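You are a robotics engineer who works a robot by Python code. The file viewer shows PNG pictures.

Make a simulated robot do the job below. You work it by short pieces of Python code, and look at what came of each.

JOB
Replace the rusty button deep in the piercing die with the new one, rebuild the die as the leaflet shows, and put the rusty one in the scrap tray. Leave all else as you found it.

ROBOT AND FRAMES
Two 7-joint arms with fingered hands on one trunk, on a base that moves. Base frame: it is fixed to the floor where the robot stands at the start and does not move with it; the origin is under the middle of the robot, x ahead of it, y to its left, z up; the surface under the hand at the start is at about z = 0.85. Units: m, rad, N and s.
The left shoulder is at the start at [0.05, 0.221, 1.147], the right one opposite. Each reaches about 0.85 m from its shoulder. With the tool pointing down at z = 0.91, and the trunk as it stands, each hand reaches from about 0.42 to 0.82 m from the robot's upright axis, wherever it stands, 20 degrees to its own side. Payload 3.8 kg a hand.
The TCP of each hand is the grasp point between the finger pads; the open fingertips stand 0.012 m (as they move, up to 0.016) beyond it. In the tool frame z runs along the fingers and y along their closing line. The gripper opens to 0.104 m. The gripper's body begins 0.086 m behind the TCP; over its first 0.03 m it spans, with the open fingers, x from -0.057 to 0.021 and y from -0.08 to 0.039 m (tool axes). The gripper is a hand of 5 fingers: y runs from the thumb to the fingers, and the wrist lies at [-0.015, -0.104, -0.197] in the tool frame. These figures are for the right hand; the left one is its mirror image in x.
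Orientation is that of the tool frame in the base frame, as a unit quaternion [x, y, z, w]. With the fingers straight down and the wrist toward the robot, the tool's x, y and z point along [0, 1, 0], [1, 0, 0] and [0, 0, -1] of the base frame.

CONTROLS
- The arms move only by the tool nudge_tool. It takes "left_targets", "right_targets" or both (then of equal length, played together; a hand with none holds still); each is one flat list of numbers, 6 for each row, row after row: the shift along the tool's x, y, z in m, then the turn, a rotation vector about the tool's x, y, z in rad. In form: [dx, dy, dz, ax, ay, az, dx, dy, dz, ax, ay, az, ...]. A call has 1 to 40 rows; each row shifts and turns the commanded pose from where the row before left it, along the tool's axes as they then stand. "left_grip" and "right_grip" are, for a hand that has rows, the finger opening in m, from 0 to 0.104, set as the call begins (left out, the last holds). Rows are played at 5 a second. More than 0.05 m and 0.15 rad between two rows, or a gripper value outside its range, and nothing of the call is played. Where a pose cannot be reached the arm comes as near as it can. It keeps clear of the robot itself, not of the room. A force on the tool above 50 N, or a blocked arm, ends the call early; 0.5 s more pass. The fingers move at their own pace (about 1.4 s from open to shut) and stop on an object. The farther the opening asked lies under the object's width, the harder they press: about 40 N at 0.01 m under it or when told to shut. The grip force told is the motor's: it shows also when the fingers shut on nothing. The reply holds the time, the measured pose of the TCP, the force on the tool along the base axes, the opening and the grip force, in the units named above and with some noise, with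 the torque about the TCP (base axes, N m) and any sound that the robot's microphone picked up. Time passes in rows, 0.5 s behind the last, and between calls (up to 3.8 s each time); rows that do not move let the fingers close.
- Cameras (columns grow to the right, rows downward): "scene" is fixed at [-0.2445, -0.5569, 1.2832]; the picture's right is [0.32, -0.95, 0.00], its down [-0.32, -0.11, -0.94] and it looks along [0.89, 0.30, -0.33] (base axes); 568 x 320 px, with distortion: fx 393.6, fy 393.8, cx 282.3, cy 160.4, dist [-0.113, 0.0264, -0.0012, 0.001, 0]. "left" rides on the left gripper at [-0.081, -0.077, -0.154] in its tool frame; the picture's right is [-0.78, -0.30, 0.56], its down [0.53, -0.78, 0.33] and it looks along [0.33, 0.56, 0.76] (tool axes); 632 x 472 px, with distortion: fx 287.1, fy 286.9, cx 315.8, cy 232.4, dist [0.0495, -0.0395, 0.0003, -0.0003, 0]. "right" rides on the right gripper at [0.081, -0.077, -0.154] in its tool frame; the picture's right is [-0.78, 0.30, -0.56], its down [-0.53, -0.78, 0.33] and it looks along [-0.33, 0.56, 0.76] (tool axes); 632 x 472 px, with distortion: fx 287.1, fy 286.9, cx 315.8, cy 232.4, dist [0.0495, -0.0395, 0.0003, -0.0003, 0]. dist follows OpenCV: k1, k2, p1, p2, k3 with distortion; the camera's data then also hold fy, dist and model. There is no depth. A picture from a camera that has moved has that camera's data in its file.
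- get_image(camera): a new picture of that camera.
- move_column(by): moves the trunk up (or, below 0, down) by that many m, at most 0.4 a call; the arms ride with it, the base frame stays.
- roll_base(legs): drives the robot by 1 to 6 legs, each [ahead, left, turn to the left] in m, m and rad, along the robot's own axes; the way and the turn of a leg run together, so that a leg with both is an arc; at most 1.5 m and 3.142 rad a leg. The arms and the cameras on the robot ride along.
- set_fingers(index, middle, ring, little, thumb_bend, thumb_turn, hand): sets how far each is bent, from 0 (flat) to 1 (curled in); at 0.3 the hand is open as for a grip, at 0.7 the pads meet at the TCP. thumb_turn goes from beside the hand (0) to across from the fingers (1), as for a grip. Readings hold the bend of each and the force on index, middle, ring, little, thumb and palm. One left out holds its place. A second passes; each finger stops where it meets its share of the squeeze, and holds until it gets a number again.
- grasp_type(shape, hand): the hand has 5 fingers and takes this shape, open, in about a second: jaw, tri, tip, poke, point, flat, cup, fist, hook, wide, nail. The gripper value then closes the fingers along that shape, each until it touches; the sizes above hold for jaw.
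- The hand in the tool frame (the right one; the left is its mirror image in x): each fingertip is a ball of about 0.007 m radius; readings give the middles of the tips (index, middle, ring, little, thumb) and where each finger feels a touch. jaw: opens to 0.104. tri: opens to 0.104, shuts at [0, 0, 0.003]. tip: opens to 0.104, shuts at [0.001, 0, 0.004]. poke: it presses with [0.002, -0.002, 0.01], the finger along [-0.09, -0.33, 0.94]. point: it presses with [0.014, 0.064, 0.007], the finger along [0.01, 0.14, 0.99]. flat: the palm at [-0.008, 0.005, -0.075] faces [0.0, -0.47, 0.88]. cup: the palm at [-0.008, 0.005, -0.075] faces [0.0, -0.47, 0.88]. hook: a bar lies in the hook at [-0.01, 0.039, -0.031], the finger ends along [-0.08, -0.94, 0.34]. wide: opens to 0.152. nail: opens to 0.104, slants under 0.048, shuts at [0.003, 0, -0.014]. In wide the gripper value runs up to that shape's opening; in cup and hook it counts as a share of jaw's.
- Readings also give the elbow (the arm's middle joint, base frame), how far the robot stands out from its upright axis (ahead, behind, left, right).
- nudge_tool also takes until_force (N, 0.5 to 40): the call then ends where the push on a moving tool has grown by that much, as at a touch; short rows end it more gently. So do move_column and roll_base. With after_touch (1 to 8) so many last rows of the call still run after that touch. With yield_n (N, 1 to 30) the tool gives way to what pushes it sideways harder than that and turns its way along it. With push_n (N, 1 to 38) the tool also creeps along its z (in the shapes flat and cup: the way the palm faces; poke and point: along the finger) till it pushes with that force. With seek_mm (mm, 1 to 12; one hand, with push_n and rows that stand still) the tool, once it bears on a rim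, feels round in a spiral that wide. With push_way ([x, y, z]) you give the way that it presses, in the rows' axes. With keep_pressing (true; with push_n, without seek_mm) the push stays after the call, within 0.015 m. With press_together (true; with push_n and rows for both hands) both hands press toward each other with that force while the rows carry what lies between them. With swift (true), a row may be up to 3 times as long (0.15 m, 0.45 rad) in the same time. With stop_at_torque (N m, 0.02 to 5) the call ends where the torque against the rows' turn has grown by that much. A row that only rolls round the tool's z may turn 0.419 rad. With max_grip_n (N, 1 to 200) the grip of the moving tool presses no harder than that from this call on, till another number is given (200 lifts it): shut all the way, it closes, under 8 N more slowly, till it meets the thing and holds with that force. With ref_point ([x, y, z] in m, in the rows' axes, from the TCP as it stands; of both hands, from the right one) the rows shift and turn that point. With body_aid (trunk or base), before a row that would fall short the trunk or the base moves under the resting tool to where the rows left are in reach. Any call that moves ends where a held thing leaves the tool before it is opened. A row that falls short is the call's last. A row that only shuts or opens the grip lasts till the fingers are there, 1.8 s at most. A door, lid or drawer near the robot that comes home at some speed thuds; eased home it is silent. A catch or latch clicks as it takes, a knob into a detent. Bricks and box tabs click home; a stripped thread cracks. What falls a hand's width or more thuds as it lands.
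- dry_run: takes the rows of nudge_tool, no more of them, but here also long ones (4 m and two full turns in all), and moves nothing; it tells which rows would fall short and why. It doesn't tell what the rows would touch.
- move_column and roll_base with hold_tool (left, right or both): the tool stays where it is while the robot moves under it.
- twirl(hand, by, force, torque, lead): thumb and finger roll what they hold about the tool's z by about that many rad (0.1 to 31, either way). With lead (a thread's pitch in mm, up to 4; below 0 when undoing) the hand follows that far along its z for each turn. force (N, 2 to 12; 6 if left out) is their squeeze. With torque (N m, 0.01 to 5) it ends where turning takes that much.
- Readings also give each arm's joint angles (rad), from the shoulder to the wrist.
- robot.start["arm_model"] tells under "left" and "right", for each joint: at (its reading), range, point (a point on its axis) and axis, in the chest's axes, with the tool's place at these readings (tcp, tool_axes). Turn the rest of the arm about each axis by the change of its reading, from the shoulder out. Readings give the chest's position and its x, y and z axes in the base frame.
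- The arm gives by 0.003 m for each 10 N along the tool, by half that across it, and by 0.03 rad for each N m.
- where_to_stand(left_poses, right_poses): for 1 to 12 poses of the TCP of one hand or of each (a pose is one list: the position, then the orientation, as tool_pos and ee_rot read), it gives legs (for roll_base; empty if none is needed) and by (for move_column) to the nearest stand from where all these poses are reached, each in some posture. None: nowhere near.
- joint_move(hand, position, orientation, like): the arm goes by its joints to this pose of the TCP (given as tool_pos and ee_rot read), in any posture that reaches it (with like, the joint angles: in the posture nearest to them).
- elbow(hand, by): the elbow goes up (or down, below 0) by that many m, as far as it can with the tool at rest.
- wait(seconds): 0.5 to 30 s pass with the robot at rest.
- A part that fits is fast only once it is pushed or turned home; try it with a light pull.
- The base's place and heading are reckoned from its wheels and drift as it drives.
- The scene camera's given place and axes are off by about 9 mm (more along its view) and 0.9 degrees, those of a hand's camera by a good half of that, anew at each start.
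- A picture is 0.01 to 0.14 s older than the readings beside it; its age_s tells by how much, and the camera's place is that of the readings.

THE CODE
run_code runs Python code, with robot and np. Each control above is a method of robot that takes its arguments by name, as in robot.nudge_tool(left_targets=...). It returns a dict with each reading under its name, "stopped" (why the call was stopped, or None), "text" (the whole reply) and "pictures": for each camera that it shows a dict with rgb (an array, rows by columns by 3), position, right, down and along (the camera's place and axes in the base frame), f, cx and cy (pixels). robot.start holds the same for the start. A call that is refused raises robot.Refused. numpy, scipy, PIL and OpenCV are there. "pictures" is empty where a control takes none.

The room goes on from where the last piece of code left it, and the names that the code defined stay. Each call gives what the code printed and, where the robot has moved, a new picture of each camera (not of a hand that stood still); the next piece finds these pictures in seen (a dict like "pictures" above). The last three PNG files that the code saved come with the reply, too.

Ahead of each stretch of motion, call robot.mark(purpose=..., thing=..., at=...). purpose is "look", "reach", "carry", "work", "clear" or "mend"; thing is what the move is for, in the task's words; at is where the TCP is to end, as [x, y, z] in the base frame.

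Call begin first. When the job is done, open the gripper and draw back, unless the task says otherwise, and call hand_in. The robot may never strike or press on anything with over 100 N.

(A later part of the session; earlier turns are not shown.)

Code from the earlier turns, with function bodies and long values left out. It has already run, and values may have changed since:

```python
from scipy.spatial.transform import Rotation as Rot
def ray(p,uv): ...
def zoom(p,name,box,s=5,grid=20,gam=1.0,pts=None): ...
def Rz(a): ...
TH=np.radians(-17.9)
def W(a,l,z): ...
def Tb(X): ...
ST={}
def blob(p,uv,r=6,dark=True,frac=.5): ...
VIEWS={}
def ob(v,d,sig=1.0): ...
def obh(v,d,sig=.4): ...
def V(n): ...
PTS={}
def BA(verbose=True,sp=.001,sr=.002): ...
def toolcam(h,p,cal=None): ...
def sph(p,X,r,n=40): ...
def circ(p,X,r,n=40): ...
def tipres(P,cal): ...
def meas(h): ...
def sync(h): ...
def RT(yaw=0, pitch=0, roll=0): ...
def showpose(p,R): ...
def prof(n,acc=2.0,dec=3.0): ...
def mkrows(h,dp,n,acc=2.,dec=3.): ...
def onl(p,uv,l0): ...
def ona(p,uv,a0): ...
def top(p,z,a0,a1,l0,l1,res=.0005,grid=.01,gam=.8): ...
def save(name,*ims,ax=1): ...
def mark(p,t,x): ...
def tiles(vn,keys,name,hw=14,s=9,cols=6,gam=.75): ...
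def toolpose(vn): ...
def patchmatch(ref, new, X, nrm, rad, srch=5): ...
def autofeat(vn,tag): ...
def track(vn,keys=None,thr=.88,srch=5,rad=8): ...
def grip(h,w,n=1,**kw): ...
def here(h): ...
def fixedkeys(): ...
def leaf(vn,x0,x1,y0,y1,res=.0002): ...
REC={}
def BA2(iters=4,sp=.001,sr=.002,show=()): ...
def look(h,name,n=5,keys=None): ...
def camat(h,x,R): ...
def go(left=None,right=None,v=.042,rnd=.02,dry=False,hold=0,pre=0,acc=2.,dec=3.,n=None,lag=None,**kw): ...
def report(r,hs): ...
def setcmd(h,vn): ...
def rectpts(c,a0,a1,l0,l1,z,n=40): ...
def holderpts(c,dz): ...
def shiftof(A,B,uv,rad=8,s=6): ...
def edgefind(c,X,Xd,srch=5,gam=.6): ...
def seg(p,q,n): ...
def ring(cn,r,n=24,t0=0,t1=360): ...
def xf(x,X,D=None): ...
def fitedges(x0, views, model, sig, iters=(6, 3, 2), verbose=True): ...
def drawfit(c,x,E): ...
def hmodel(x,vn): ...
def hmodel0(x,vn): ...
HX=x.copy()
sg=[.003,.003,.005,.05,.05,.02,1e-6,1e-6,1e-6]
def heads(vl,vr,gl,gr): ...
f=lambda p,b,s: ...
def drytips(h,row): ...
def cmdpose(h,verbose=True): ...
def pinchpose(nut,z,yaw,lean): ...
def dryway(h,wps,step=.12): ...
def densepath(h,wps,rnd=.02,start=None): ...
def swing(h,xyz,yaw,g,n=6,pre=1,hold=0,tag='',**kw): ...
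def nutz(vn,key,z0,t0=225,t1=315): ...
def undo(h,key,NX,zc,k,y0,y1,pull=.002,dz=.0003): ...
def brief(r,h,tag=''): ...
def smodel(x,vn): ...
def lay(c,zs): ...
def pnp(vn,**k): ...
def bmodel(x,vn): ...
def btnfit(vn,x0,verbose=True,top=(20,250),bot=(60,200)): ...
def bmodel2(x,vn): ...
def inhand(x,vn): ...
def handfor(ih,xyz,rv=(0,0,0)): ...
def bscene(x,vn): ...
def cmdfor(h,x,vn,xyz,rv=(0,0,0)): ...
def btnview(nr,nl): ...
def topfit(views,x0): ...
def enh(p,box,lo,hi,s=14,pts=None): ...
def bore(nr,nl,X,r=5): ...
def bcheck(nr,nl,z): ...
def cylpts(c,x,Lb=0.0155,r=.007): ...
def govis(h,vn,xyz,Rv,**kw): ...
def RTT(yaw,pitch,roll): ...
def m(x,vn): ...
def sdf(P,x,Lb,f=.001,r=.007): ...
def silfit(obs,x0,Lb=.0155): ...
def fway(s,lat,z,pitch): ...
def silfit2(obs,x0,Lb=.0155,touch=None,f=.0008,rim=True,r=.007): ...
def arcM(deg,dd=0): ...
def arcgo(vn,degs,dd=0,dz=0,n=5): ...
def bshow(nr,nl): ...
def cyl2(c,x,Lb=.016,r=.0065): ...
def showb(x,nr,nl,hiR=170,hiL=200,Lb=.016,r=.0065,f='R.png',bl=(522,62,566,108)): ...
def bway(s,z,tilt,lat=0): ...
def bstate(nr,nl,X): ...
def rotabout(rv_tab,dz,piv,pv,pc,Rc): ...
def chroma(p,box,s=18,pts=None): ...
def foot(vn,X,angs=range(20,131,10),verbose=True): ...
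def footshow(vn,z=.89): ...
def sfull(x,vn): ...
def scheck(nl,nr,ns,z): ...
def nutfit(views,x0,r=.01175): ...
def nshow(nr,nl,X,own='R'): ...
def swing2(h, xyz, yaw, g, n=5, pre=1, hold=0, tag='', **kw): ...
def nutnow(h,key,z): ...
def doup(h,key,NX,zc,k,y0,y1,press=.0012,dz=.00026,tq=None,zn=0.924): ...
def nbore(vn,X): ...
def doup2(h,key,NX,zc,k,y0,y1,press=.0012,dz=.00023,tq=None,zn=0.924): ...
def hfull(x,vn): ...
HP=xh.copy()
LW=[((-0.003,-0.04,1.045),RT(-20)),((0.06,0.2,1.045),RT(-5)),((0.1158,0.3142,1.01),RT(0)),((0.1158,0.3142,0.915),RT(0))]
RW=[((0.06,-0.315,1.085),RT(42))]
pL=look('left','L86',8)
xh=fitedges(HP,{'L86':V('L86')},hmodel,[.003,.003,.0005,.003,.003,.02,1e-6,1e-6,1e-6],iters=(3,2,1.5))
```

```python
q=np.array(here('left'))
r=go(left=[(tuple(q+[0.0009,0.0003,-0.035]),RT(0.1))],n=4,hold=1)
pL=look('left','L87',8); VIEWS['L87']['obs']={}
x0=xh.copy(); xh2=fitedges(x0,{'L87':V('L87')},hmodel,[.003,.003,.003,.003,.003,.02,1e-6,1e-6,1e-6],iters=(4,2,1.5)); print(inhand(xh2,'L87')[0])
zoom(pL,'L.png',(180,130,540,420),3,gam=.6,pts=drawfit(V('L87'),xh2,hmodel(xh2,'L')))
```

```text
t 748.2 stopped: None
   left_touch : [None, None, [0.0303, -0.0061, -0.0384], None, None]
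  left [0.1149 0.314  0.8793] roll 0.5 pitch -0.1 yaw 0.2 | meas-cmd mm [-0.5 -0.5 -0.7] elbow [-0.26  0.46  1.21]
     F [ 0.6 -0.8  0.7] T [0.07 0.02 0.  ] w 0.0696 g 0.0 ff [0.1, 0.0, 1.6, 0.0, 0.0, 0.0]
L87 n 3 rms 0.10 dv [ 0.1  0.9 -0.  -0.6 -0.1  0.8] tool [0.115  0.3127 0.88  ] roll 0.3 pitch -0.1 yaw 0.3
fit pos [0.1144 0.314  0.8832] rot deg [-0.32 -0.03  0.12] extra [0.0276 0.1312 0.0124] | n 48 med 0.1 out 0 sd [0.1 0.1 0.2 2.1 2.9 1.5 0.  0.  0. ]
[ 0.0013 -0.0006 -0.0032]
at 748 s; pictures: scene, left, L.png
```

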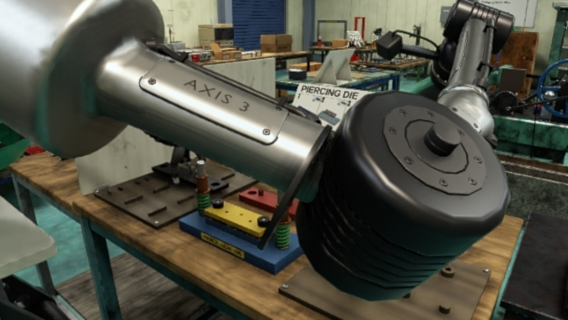

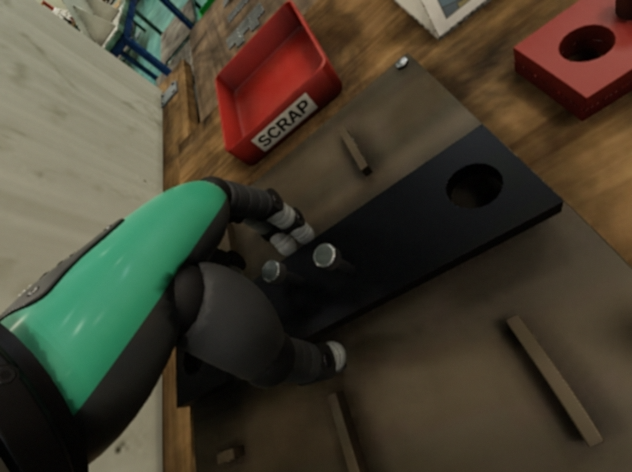

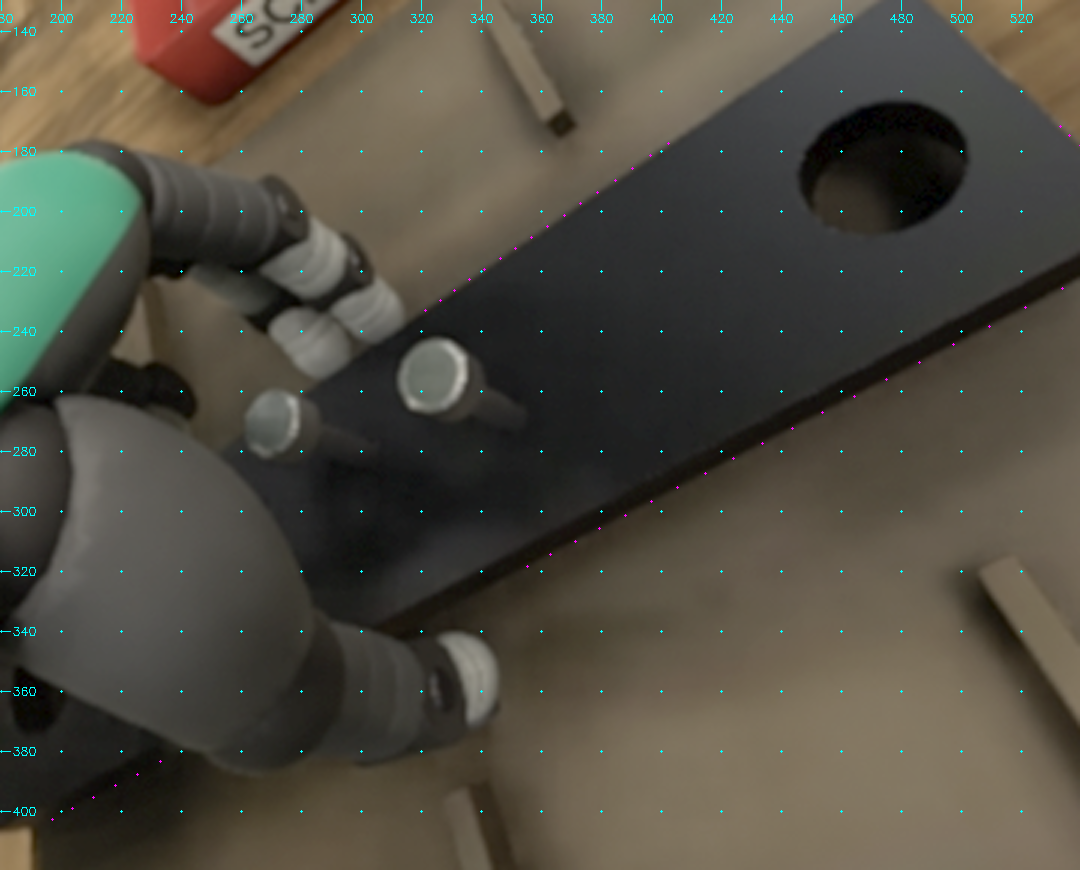

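```python
q=np.array(here('left'))
r=go(left=[(tuple(q+[0.0002,0.001,-0.0008]),RT(0.1))],n=1,hold=4,left_grip=0.02,max_grip_n=36)
pL=look('left','L88',8); VIEWS['L88']['obs']={}
xh2=fitedges(xh2,{'L88':V('L88')},hmodel,[.003,.003,.003,.003,.003,.02,1e-6,1e-6,1e-6],iters=(4,2,1.5)); print(inhand(xh2,'L88')[0], ST['left_fingertips'])
q=np.array(here('left'))
LW=[((q[0],q[1],0.95),RT(0.1)),((q[0]-0.02,q[1]-0.01,1.075),RT(0)),((-0.0025,0.0047,1.075),RT(0)),((-0.0025,0.0047,1.022),RT(0))]
go(left=LW,rnd=.03,acc=4,dec=4,hold=1,dry=True)
```

```text
t 749.7 stopped: None
   left_mean force : [ 1.69 -1.72  0.61]
   left_touch : [[-0.0088, 0.027, 0.0038], [0.0088, 0.0269, 0.0046], [0.0306, -0.0076, -0.0405], None, [0.0, -0.0287, 0.0031]]
  left [0.1152 0.314  0.8791] roll 0.1 pitch -0.1 yaw 0.1 | meas-cmd mm [-0.4 -1.5 -0.1] elbow [-0.26  0.46  1.21]
     F [ 1.  -1.6  0.5] T [0.08 0.11 0.  ] w 0.0404 g 36.0 ff [17.8, 18.1, 2.5, 0.1, 35.7, 0.0]
L88 n 2 rms 0.22 dv [ 0.5 -0.6 -0.2  0.4  0.3  0.4] tool [0.1154 0.3138 0.8787] roll 0.2 pitch -0.1 yaw 0.2
fit pos [0.1144 0.3139 0.8832] rot deg [-0.25 -0.03  0.16] extra [0.0276 0.1312 0.0124] | n 48 med 0.09 out 0 sd [0.1 0.1 0.2 1.9 2.9 1.5 0.  0.  0. ]
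[ 0.0002 -0.001  -0.0045] [[-0.0091, 0.0306, 0.0039], [0.0089, 0.0313, 0.0038], [0.0247, -0.007, -0.0606], [0.036, -0.0081, -0.0684], [-0.0006, -0.0331, 0.0033]]
{'left': 18} every row is in reach
left fingertips at the last pose, as now bent (base frame): [[0.433, -0.249, 1.018], [0.439, -0.232, 1.018], [0.407, -0.206, 1.083], [0.41, -0.194, 1.09], [0.375, -0.221, 1.019]]
at 750 s; pictures: scene, left
```

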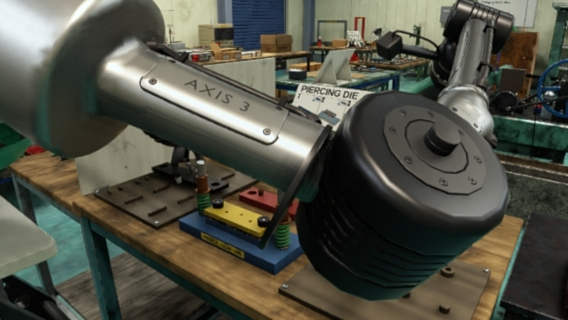

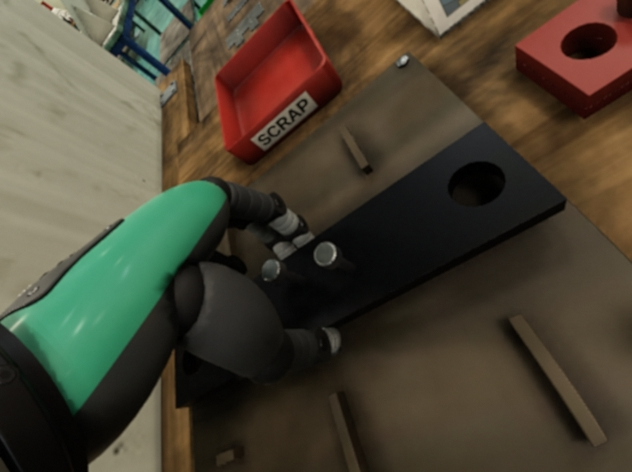

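```python
mark('carry','punch holder',(-0.0025,0.0047,0.944))
r=go(left=LW,rnd=.03,acc=4,dec=4,hold=1)
def hcheck(nl,nr,z,ns=None):
    pL=look('left',nl,8); pR=look('right',nr,5)
    x0=np.array(HX,float); pv,Rv=toolpose(nl); x0[:3]=Tb(pv)+[-0.001,0.0002,z]
    xL=fitedges(x0,{nl:V(nl)},hmodel,sg,iters=(5,2,1.5))
    zoom(pL,'L.png',(170,110,590,420),3,gam=.7,pts=drawfit(V(nl),xL,hmodel(xL,'L')))
    zoom(pR,'R.png',(0,0,240,220),4,gam=.7,pts=drawfit(V(nr),xL,hfull(xL,'R')))
    print('in hand',inhand(xL,nl)[0]); return xL
xL=hcheck('L89','R82',0.003)
```

```text
t 754.4 stopped: None
   left_touch : [[-0.0089, 0.027, 0.0036], [0.0079, 0.027, 0.0036], None, None, [0.0003, -0.0293, 0.0026]]
  left [-0.0034  0.0057  1.0214] roll -0.2 pitch -0.1 yaw -0.2 | meas-cmd mm [-0.9  1.  -0.6] elbow [-0.17  0.34  1.24]
     F [ -0.7  -0.5 -13.2] T [-0.02 -0.01 -0.04] w 0.0392 g 35.4 ff [16.7, 17.4, 0.0, 0.1, 34.4, 0.1]
L89 n 27 rms 0.31 dv [ 0.2  0.   0.8  0.1 -0.3 -1.4] tool [-0.0025  0.0052  1.0221] roll -0.0 pitch -0.1 yaw -0.2
R82 n 38 rms 0.37 dv [-0.2 -2.4  0.6  0.2 -0.4 -0.6] tool [ 0.0629 -0.3148  1.0862] roll 0.4 pitch -0.4 yaw 41.7
fit pos [-0.0034  0.0047  1.0245] rot deg [ 1.86 -0.52 -0.34] extra [0.0276 0.1312 0.0124] | n 51 med 0.1 out 0 sd [ 0.1  0.5  0.3  7.  18.8  1.9  0.   0.   0. ]
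in hand [-0.0004 -0.0008 -0.0023]
at 754 s; pictures: scene, left, L.png, R.png
```

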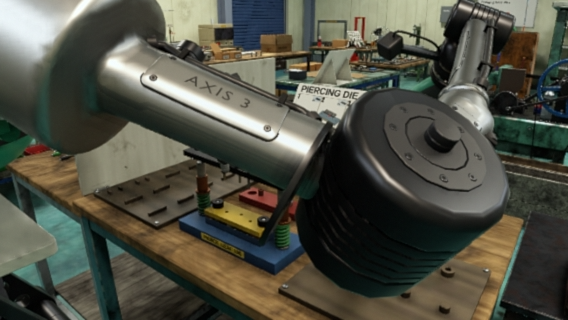

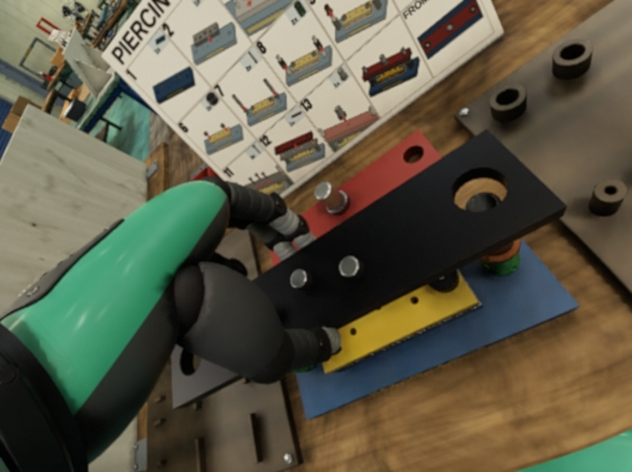

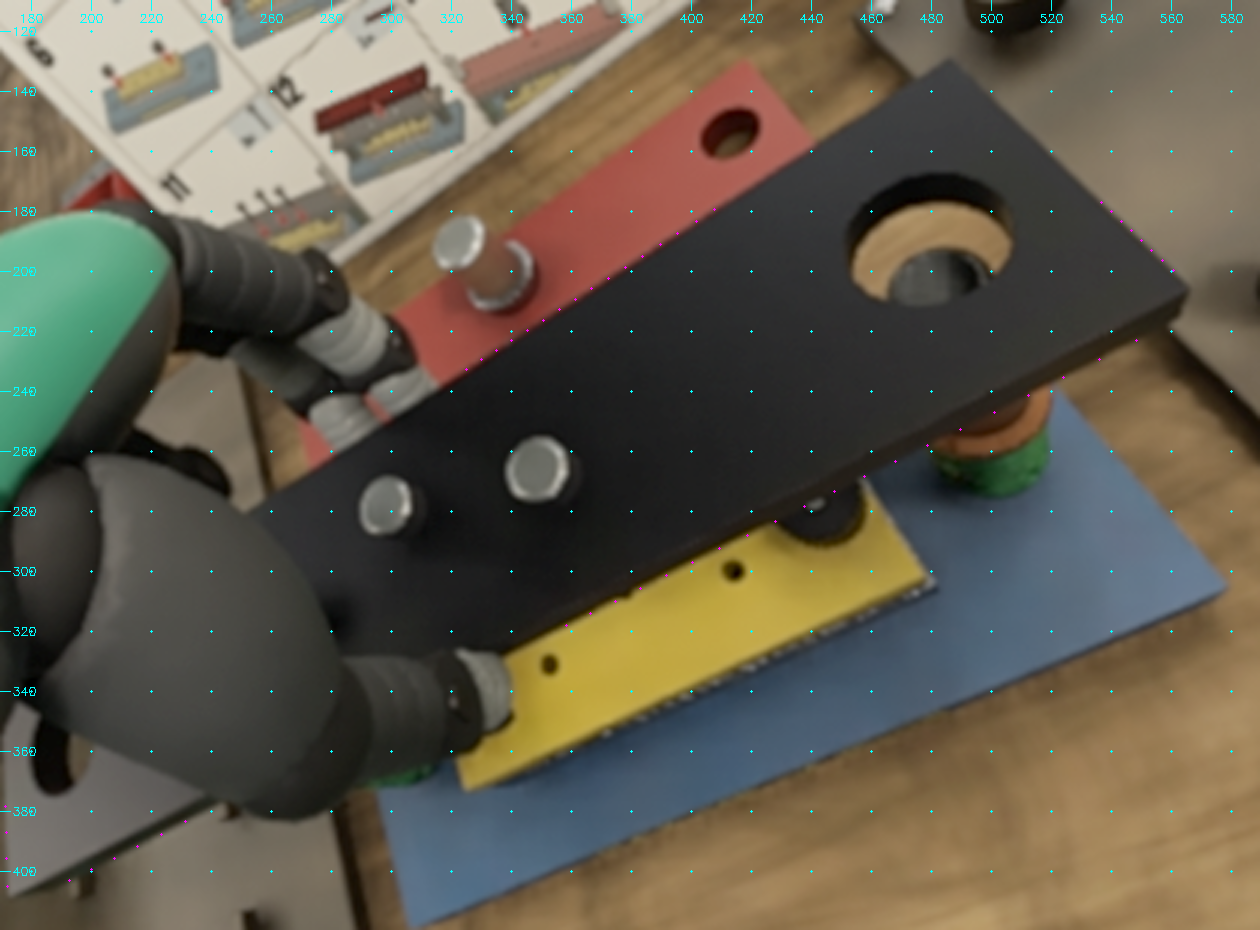

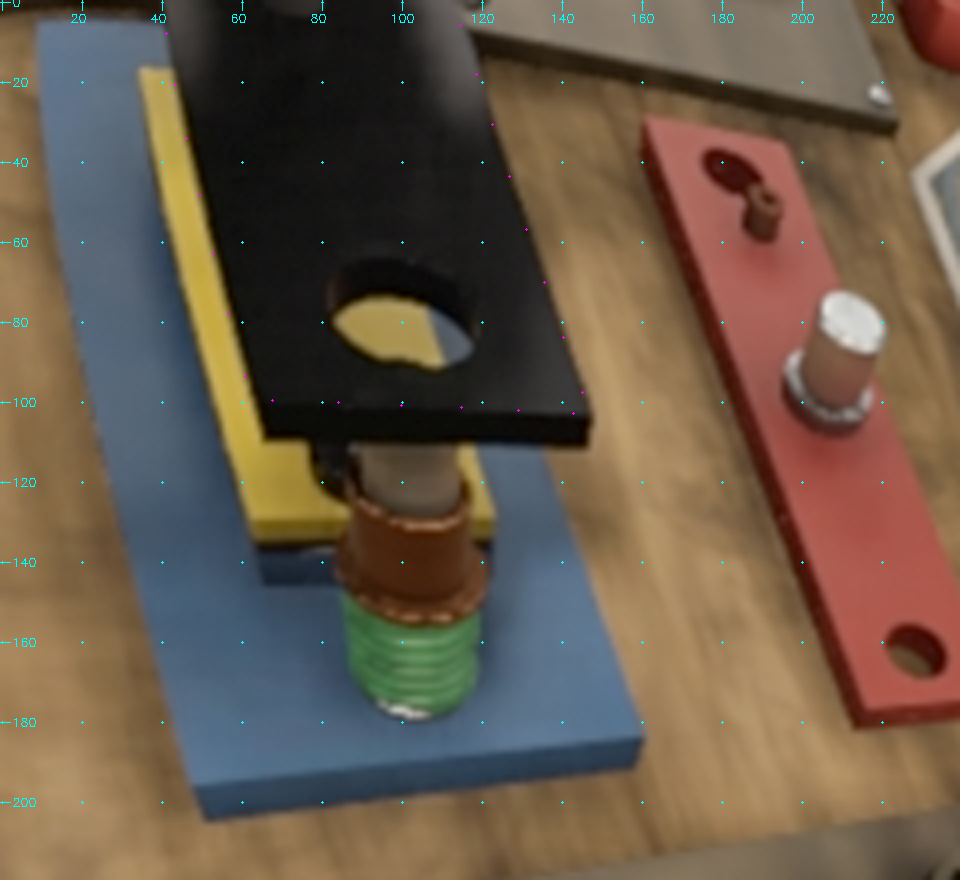

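```python
def hm2(x,vn):
    w,L,t,hl,hr=x[6:11]
    if vn[0]=='L': return [seg((w,-.125,0),(w,-.025,0),20),seg((w-.003,-L,0),(-w+.003,-L,0),10),seg((-w,-.125,-t),(-w,-.085,-t),6),seg((-w,-.055,-t),(-w,-.025,-t),8),seg((-w,.09,-t),(-w,.125,-t),6),seg((-w+.002,L,0),(-w+.02,L,0),4),ring((0,-hl,0),hr,8,100,230),ring((0,-hl,-t),hr,8,-60,60)]
    return [seg((w,-.125,0),(w,-.03,0),14),seg((-w,-.125,-t),(-w,-.03,-t),14),seg((-w+.002,-L,-t),(-.017,-L,-t),3),seg((.015,-L,-t),(w-.002,-L,-t),4),ring((0,-hl,0),hr,8,210,330),ring((0,-hl,-t),hr,8,40,140)]
sg2=[.003,.003,.005,.05,.05,.02,1e-6,1e-6,1e-6,.001,.001]
x2=np.r_[xL,0.1097,0.0138]
x2=fitedges(x2,{'L89':V('L89'),'R82':V('R82')},hm2,sg2,iters=(3,2,1.5))
zoom(VIEWS['L89']['p'],'L.png',(380,110,590,300),5,gam=.6,pts=drawfit(V('L89'),x2,hm2(x2,'L')))
zoom(VIEWS['R82']['p'],'R.png',(30,0,170,140),6,gam=.6,pts=drawfit(V('R82'),x2,hm2(x2,'R')))
print('holes',[np.round(Tb(xf(x2,np.array([[0,s*x2[9],-.0124]]))[0]),4) for s in(1,-1)])
print({k:np.round(Tb(v),4) for k,v in PTS.items() if 'pil' in k.lower() or k in('PL','PR')})
```

```text
fit pos [-0.0034  0.0048  1.0246] rot deg [ 1.82 -0.63 -0.32] extra [0.0276 0.1312 0.0124 0.1096 0.0126] | n 87 med 0.14 out 0 sd [0.1 0.1 0.1 1.2 5.  0.8 0.  0.  0.  0.1 0.1]
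holes [array([-0.0027,  0.1148,  1.0156]), array([-0.0039, -0.1044,  1.0087])]
{'pilL': array([-0.003 ,  0.1149,  0.9977]), 'pilR': array([-0.0025, -0.1042,  0.998 ])}
at 754 s; pictures: L.png, R.png
```

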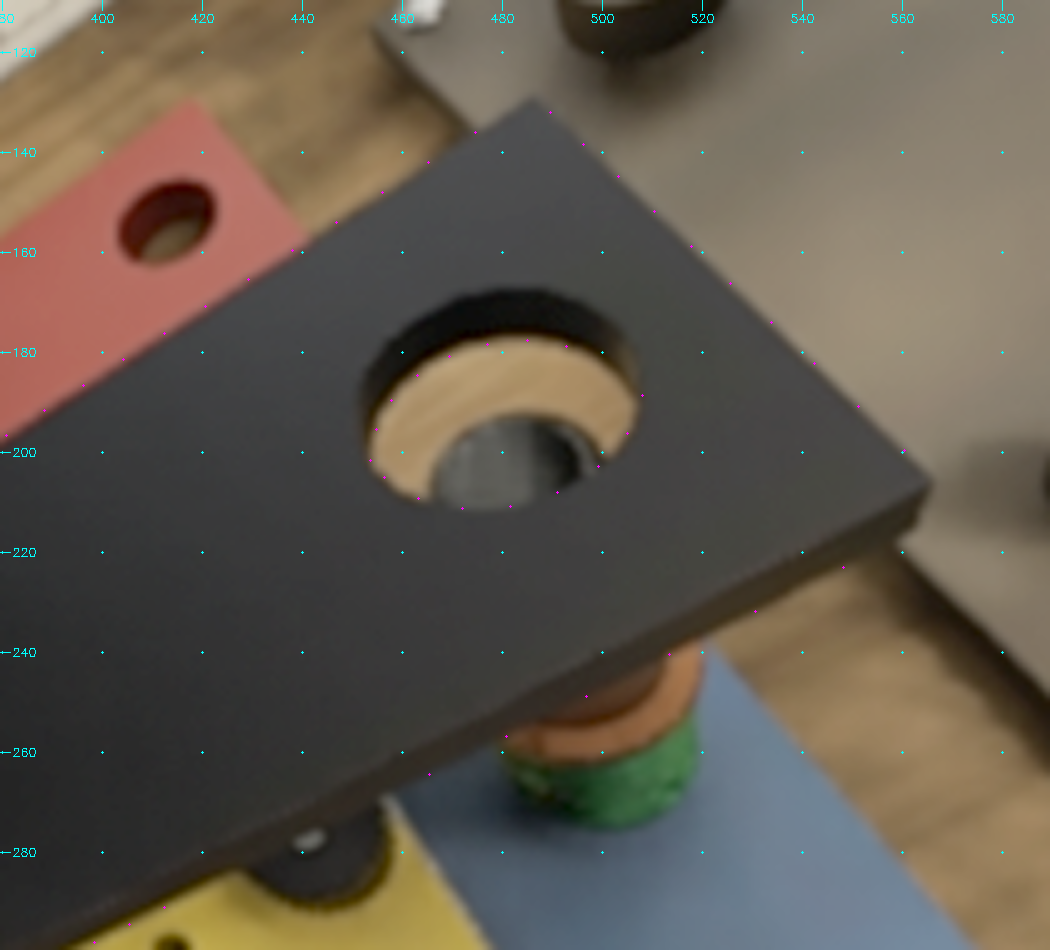

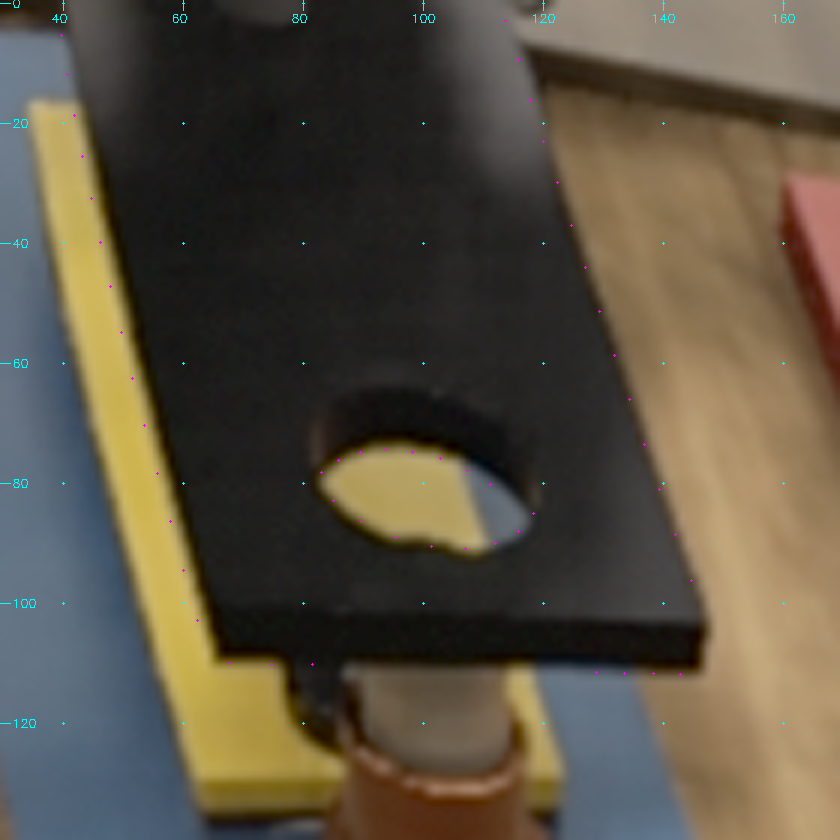

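```python
def ringfit(views,X,r,arcs,sz=.0005):
    m=lambda x,v:[ring((0,0,0),x[6],14,*arcs[v])]
    return fitedges(np.r_[X,0,0,0,r],{v:V(v) for v in views},m,[.003,.003,sz,1e-6,1e-6,1e-6,.002],iters=(3,2,1.5))
def silh(vn,X,r,z0,z1):
    c=V(vn); d=Tb(c['position'])-np.array([X[0],X[1],0]); ph=np.arctan2(d[1],d[0]); al=np.arccos(r/np.hypot(d[0],d[1])); E=[]
    for s in(1,-1):
        e=np.array([np.cos(ph+s*al),np.sin(ph+s*al),0])*r; E.append(seg(e+[0,0,z0],e+[0,0,z1],8))
    return E
def bushfit(views,X):
    m=lambda x,v:silh(v,x[:2],x[6],-.024,-.004)
    return fitedges(np.r_[X,0.966,0,0,0,.0125],{v:V(v) for v in views},m,[.003,.003,1e-6,1e-6,1e-6,1e-6,.002],iters=(3,2,1.5))
bR=bushfit(['R81','R77','L76','L45','R69'],(-0.0025,-0.1045))
bL=bushfit(['L77','L71','R44','R61','R75'],(-0.003,0.1149))
c=V('L89'); Rh=Rz(TH)@Rot.from_rotvec(x2[3:6]).as_matrix()
for uv in((298.3,278.3),(349,266)):
    u=blob(VIEWS['L89']['p'],uv,14,False); d=ray(c,u)[0]; T=W(*x2[:3])+Rh[:,2]*0.0067; P=c['position']+d*((T-c['position'])@Rh[:,2])/(d@Rh[:,2]); print(np.round(u,1),'head in holder',np.round((P-W(*x2[:3]))@Rh,4))
```

```text
fit pos [-0.0031 -0.1054  0.966 ] rot deg [0. 0. 0.] extra [0.0118] | n 73 med 0.19 out 0 sd [0.1 0.  0.  0.  0.  0.  0. ]
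code172:5: RuntimeWarning: invalid value encountered in arccos
  c=V(vn); d=Tb(c['position'])-np.array([X[0],X[1],0]); ph=np.arctan2(d[1],d[0]); al=np.arccos(r/np.hypot(d[0],d[1])); E=[]
fit pos [-0.0031  0.1148  0.966 ] rot deg [-0. -0. -0.] extra [0.0117] | n 73 med 0.21 out 0 sd [0.1 0.1 0.  0.  0.  0.  0. ]
[298.  278.1] head in holder [0.0054 0.0002 0.0067]
[348.7 266. ] head in holder [-0.0048 -0.0333  0.0067]
at 754 s; pictures: none, as the robot has not moved
```

```python
q1,R=cmdfor('left',x2,'L89',(-0.0031,0.0046,1.016),np.radians([-0.15,0,0]))
q2=(q1[0],q1[1],q1[2]-0.034); print(q1,showpose(W(*q1),R))
r=go(left=[(q1,R),(q2,R)],v=.008,rnd=.002,hold=1,until_force=6)
def hcheck2(nl,nr,x0):
    pL=look('left',nl,8); pR=look('right',nr,5)
    x=fitedges(x0,{nl:V(nl),nr:V(nr)},hm3,[.003,.003,.005,.05,.05,.02]+[1e-6]*5,iters=(4,2,1.5))
    zoom(pL,'L.png',(170,110,590,420),3,gam=.7,pts=drawfit(V(nl),x,hm3(x,'L')))
    zoom(pR,'R.png',(0,0,200,200),5,gam=.7,pts=drawfit(V(nr),x,hm3(x,'R')))
    print('in hand',inhand(x,nl)[0]); return x
def hm3(x,vn):
    w,L,t=x[6:9]
    if vn[0]=='L': return [seg((w,-.085,0),(w,-.025,0),14),seg((-.005,-L,0),(-w+.003,-L,0),8),seg((-w,-.125,-t),(-w,-.085,-t),8),seg((-w,-.05,-t),(-w,-.025,-t),8),seg((-w,.09,-t),(-w,.125,-t),6),seg((-w+.002,L,0),(-w+.02,L,0),4)]
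    return [seg((w,-.125,0),(w,-.03,0),14),seg((-w,-.125,-t),(-w,-.03,-t),14),seg((-w+.002,-L,-t),(-.019,-L,-t),3),seg((.017,-L,-t),(w-.002,-L,-t),4)]
xa=x2.copy(); xa[8]=0.0116
xref=fitedges(xa,{'L89':V('L89'),'R82':V('R82')},hm3,[.003,.003,.005,.05,.05,.02]+[1e-6]*5,iters=(3,2,1.5))
x0=np.r_[-0.0031,0.0046,Tb(meas('left')[0])[2]+0.003,0,0,0,xa[6:]]
x3=hcheck2('L90','R83',x0)
```

```text
(np.float64(-0.002225581936260343), np.float64(0.004438202036280123), np.float64(1.013424613532487)) [-0.0022  0.0044  1.0134] roll -2.0 pitch -0.6 yaw 0.3
t 757.1 stopped: None
   left_touch : [[-0.0092, 0.0272, 0.0035], [0.0086, 0.0267, 0.0041], None, None, [0.0007, -0.029, 0.0032]]
  left [-0.0012  0.0048  0.9789] roll -1.9 pitch -0.7 yaw 0.2 | meas-cmd mm [ 1.   0.3 -0.5] elbow [-0.18  0.34  1.22]
     F [ -0.1  -0.3 -13. ] T [ 0.02 -0.04 -0.03] w 0.0392 g 36.0 ff [16.7, 17.5, 0.0, 0.0, 34.2, 0.1]
fit pos [-0.0029  0.0047  1.0241] rot deg [ 1.98  0.35 -0.01] extra [0.0276 0.1312 0.0116 0.1096 0.0126] | n 63 med 0.17 out 0 sd [0.1 0.1 0.1 1.3 6.9 0.9 0.  0.  0.  0.  0. ]
L90 n 24 rms 0.19 dv [ 0.  -0.6  0.2 -0.4 -0.3  0.5] tool [-0.0019  0.0042  0.9802] roll -1.9 pitch -0.7 yaw 0.3
R83 n 39 rms 0.34 dv [-0.3 -2.2  0.6  0.3  0.  -0.8] tool [ 0.0629 -0.315   1.0859] roll 0.4 pitch -0.3 yaw 41.7
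fit pos [-0.0023  0.0037  0.9821] rot deg [0.24 0.38 0.33] extra [0.0276 0.1312 0.0116 0.1096 0.0126] | n 65 med 0.11 out 0 sd [0.1 0.1 0.1 1.4 7.1 0.8 0.  0.  0.  0.  0. ]
in hand [-0.0005 -0.0005 -0.0018]
at 757 s; pictures: scene, left, L.png, R.png
```

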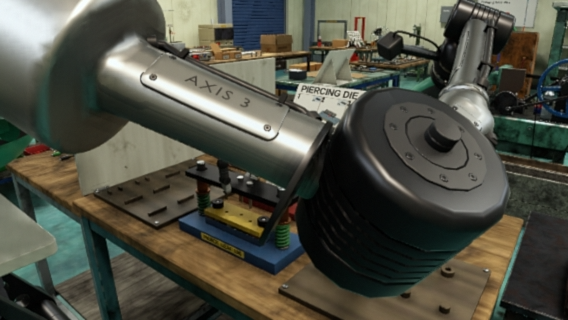

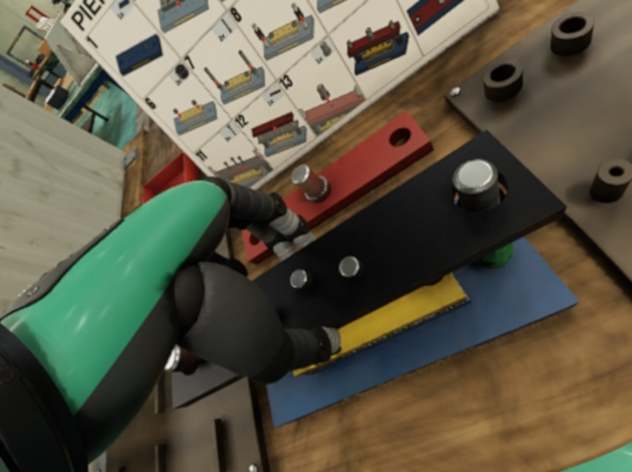

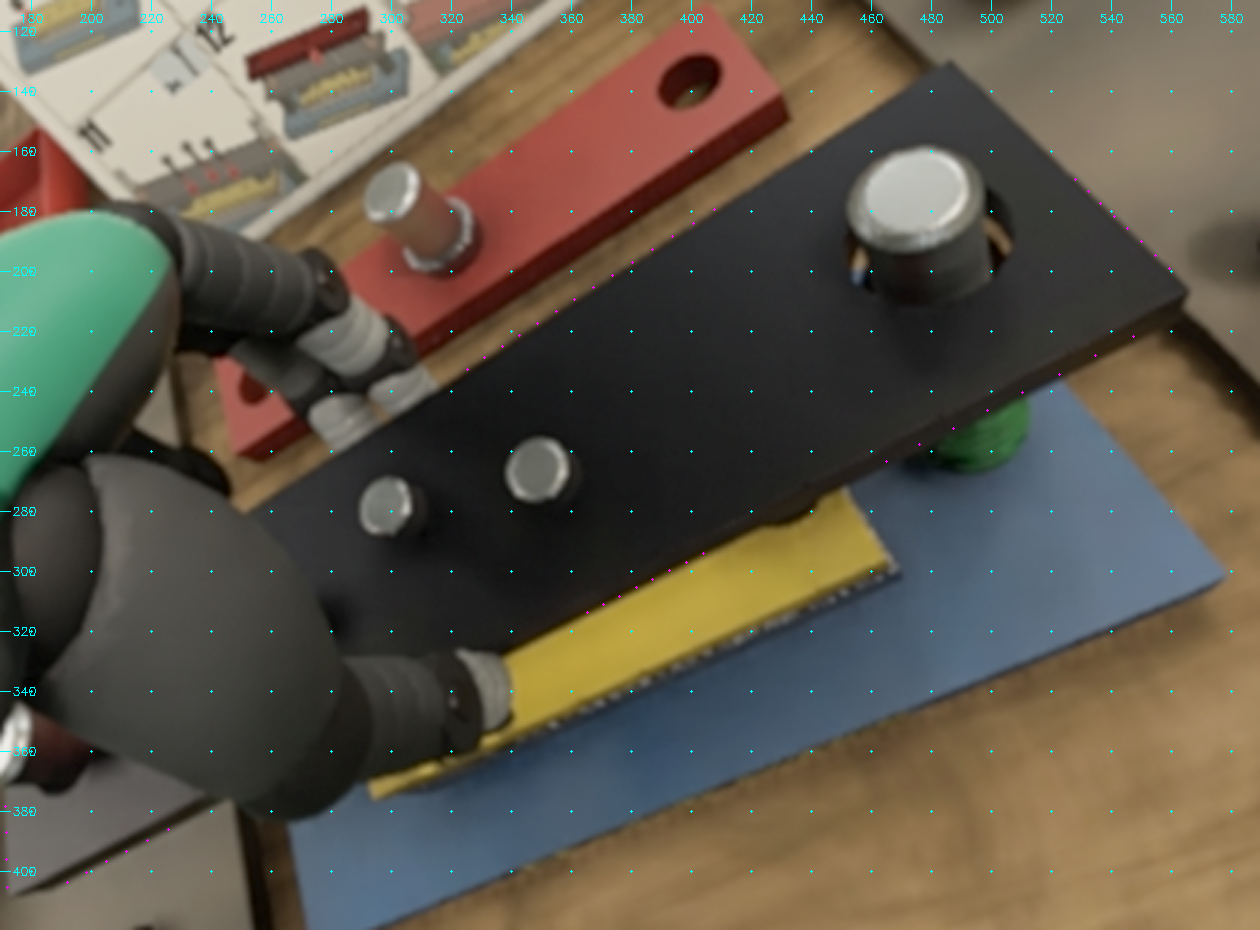

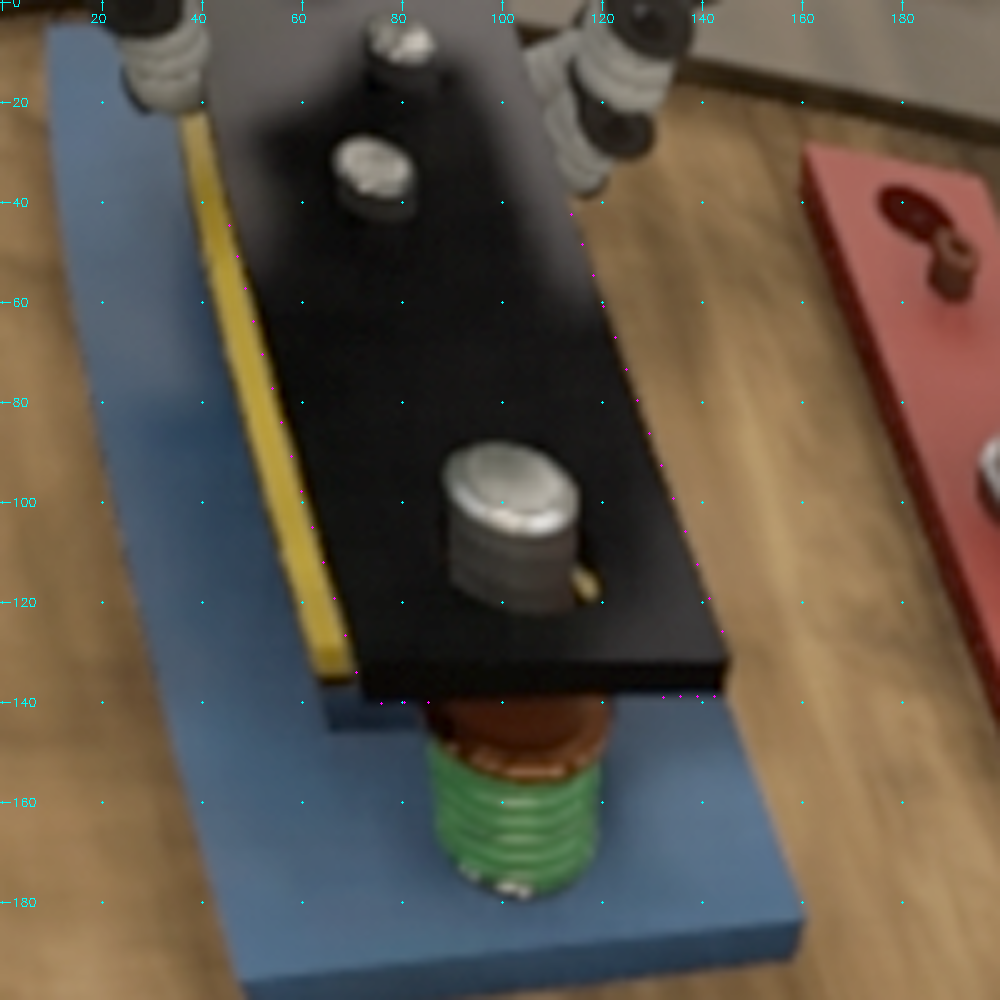

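```python
def hm4(x,vn):
    w,L,t=x[6:9]
    return [seg((w,-.125,0),(w,-.03,0),16),seg((w-.003,-L,0),(-w+.003,-L,0),10),seg((-w,-.125,0),(-w,-.03,0),16),seg((-w,-.125,-t),(-w,-.03,-t),16),seg((-w,.09,-t),(-w,.125,-t),6),seg((-w,.09,0),(-w,.125,0),6),seg((-w+.002,L,0),(-w+.02,L,0),4),ring((0,-x[9],0),x[10],16)]
for vn in('L87','L88'):
    x0=np.r_[xh2[:8],0.012,0.11,0.0127]; x0[3:5]=0
    xc=fitedges(x0,{vn:V(vn)},hm4,[.003,.003,.003,.002,.002,.02,.001,1e-6,.002,.001,.001],iters=(1.5,1.2,1.2))
zoom(VIEWS['L88']['p'],'L.png',(380,110,590,320),5,gam=.45,pts=drawfit(V('L88'),xc,hm4(xc,'L')))
def pilfit(views,X):
    m=lambda x,v:silh(v,x[:2],x[6],-.026,-.006)
    return fitedges(np.r_[X,0.998,0,0,0,.01],{v:V(v) for v in views},m,[.003,.003,1e-6,1e-6,1e-6,1e-6,.002],iters=(3,2,1.5))
pr=pilfit(['R81','R77','L76','L45','R69'],(-0.0025,-0.1045)); pl=pilfit(['L77','L71','R44','R61'],(-0.003,0.1149))
br=bushfit(['R81','L76','L45'],(-0.0025,-0.1045))
```

```text
fit pos [0.1145 0.3136 0.8828] rot deg [-0.02  0.    0.19] extra [0.0279 0.1312 0.0111 0.1093 0.0121] | n 65 med 0.1 out 0 sd [0.2 0.2 0.2 2.  2.  1.5 0.1 0.  0.3 0.1 0.1]
fit pos [0.1145 0.3137 0.8829] rot deg [-0.05 -0.    0.17] extra [0.0278 0.1312 0.0112 0.1093 0.0122] | n 76 med 0.13 out 0 sd [0.2 0.2 0.3 2.5 2.  1.6 0.1 0.  0.3 0.1 0.1]
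fit pos [-0.0031 -0.1051  0.998 ] rot deg [-0.  0.  0.] extra [0.0089] | n 59 med 0.22 out 0 sd [0.1 0.  0.  0.  0.  0.  0. ]
fit pos [-0.0021  0.114   0.998 ] rot deg [-0. -0.  0.] extra [0.0088] | n 37 med 0.12 out 0 sd [0.1 0.1 0.  0.  0.  0.  0.1]
fit pos [-0.0018 -0.1051  0.966 ] rot deg [ 0. -0. -0.] extra [0.0127] | n 27 med 0.12 out 0 sd [0.2 0.1 0.  0.  0.  0.  0.1]
at 757 s; pictures: L.png
```

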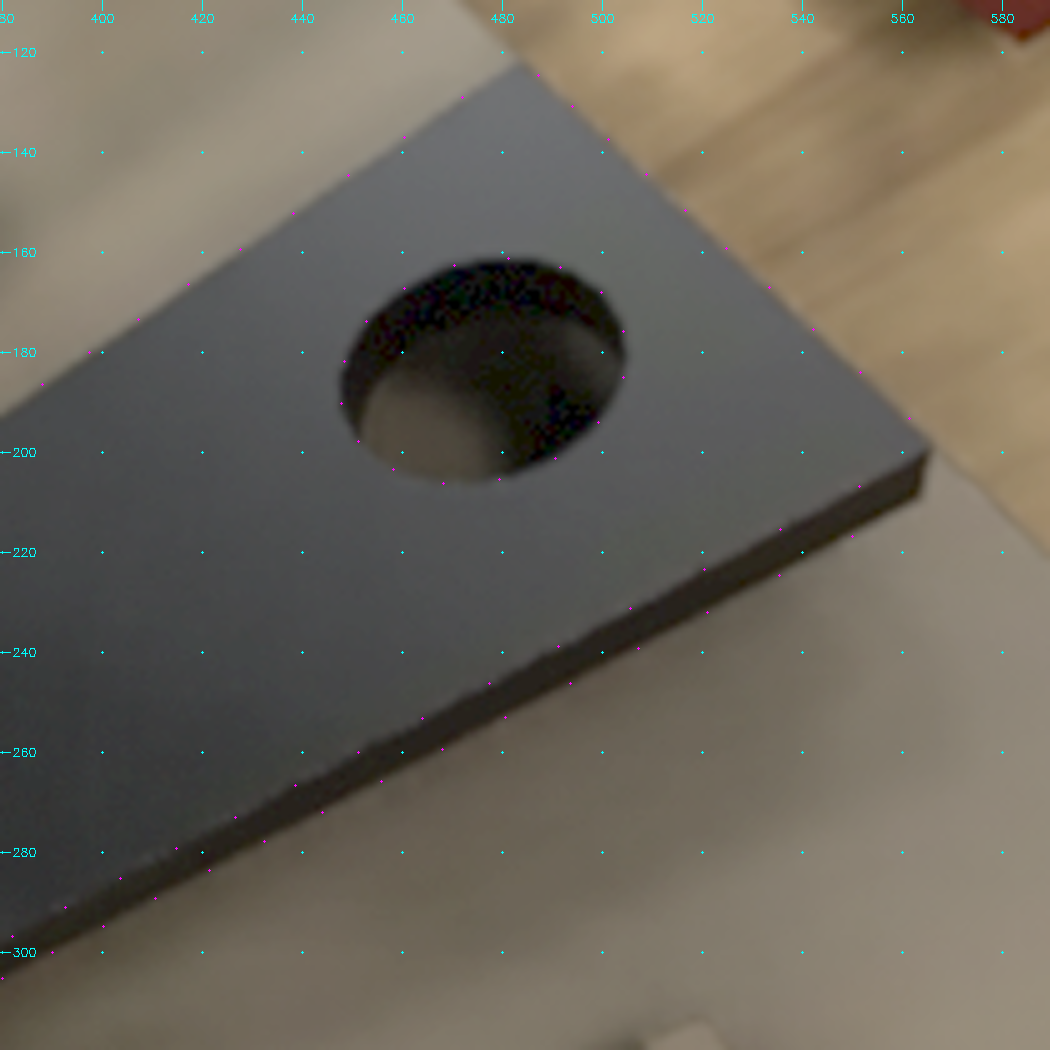

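```python
x0=x3.copy(); x0[6:11]=(0.0279,0.1312,0.0111,0.1093,0.0123)
x4=fitedges(x0,{'L90':V('L90'),'R83':V('R83')},hm3,[.003,.003,.005,.05,.05,.02]+[1e-6]*5,iters=(3,2,1.5))
x4L=fitedges(x0,{'L90':V('L90')},hm3,[.003,.003,.005,.05,.02,.02]+[1e-6]*5,iters=(3,2,1.5))
p90=fitedges(np.r_[-0.003,-0.105,0.998,0,0,0,.009],{'L90':V('L90'),'R83':V('R83')},lambda x,v:silh(v,x[:2],x[6],-.012,-.004),[.003,.003,1e-6,1e-6,1e-6,1e-6,.0003],iters=(3,2,1.5))
for x in(x4,x4L): print('holes',[np.round(Tb(xf(x,np.array([[0,s*x[9],-.011]]))[0]),4) for s in(1,-1)])
c=V('L90'); zoom(VIEWS['L90']['p'],'L.png',(435,140,525,230),11,gam=.45,pts=np.vstack([drawfit(c,x4,[ring((0,-.1093,0),.0123,36)]),circ(c,W(-0.003,-0.105,0.982),.009,24)]))
c=V('R83'); zoom(VIEWS['R83']['p'],'R.png',(70,80,140,150),14,gam=.4,pts=np.vstack([drawfit(c,x4,[ring((0,-.1093,0),.0123,36)]),circ(c,W(-0.003,-0.105,0.982),.009,24)]))
```

```text
fit pos [-0.0026  0.0036  0.982 ] rot deg [0.32 0.03 0.14] extra [0.0279 0.1312 0.0111 0.1093 0.0123] | n 67 med 0.14 out 0 sd [0.1 0.1 0.1 1.4 5.6 0.8 0.  0.  0.  0.  0. ]
fit pos [-0.0026  0.0037  0.9821] rot deg [0.24 0.25 0.09] extra [0.0279 0.1312 0.0111 0.1093 0.0123] | n 48 med 0.1 out 0 sd [ 0.1  0.4  0.3  5.8 13.2  1.8  0.   0.   0.   0.   0. ]
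fit pos [-0.0028 -0.1053  0.998 ] rot deg [ 0. -0.  0.] extra [0.0089] | n 18 med 0.13 out 0 sd [0.1 0.1 0.  0.  0.  0.  0.1]
holes [array([-0.0028,  0.1129,  0.9716]), array([-0.0023, -0.1057,  0.9704])]
holes [array([-0.0028,  0.113 ,  0.9715]), array([-0.0025, -0.1056,  0.9706])]
at 757 s; pictures: L.png, R.png
```

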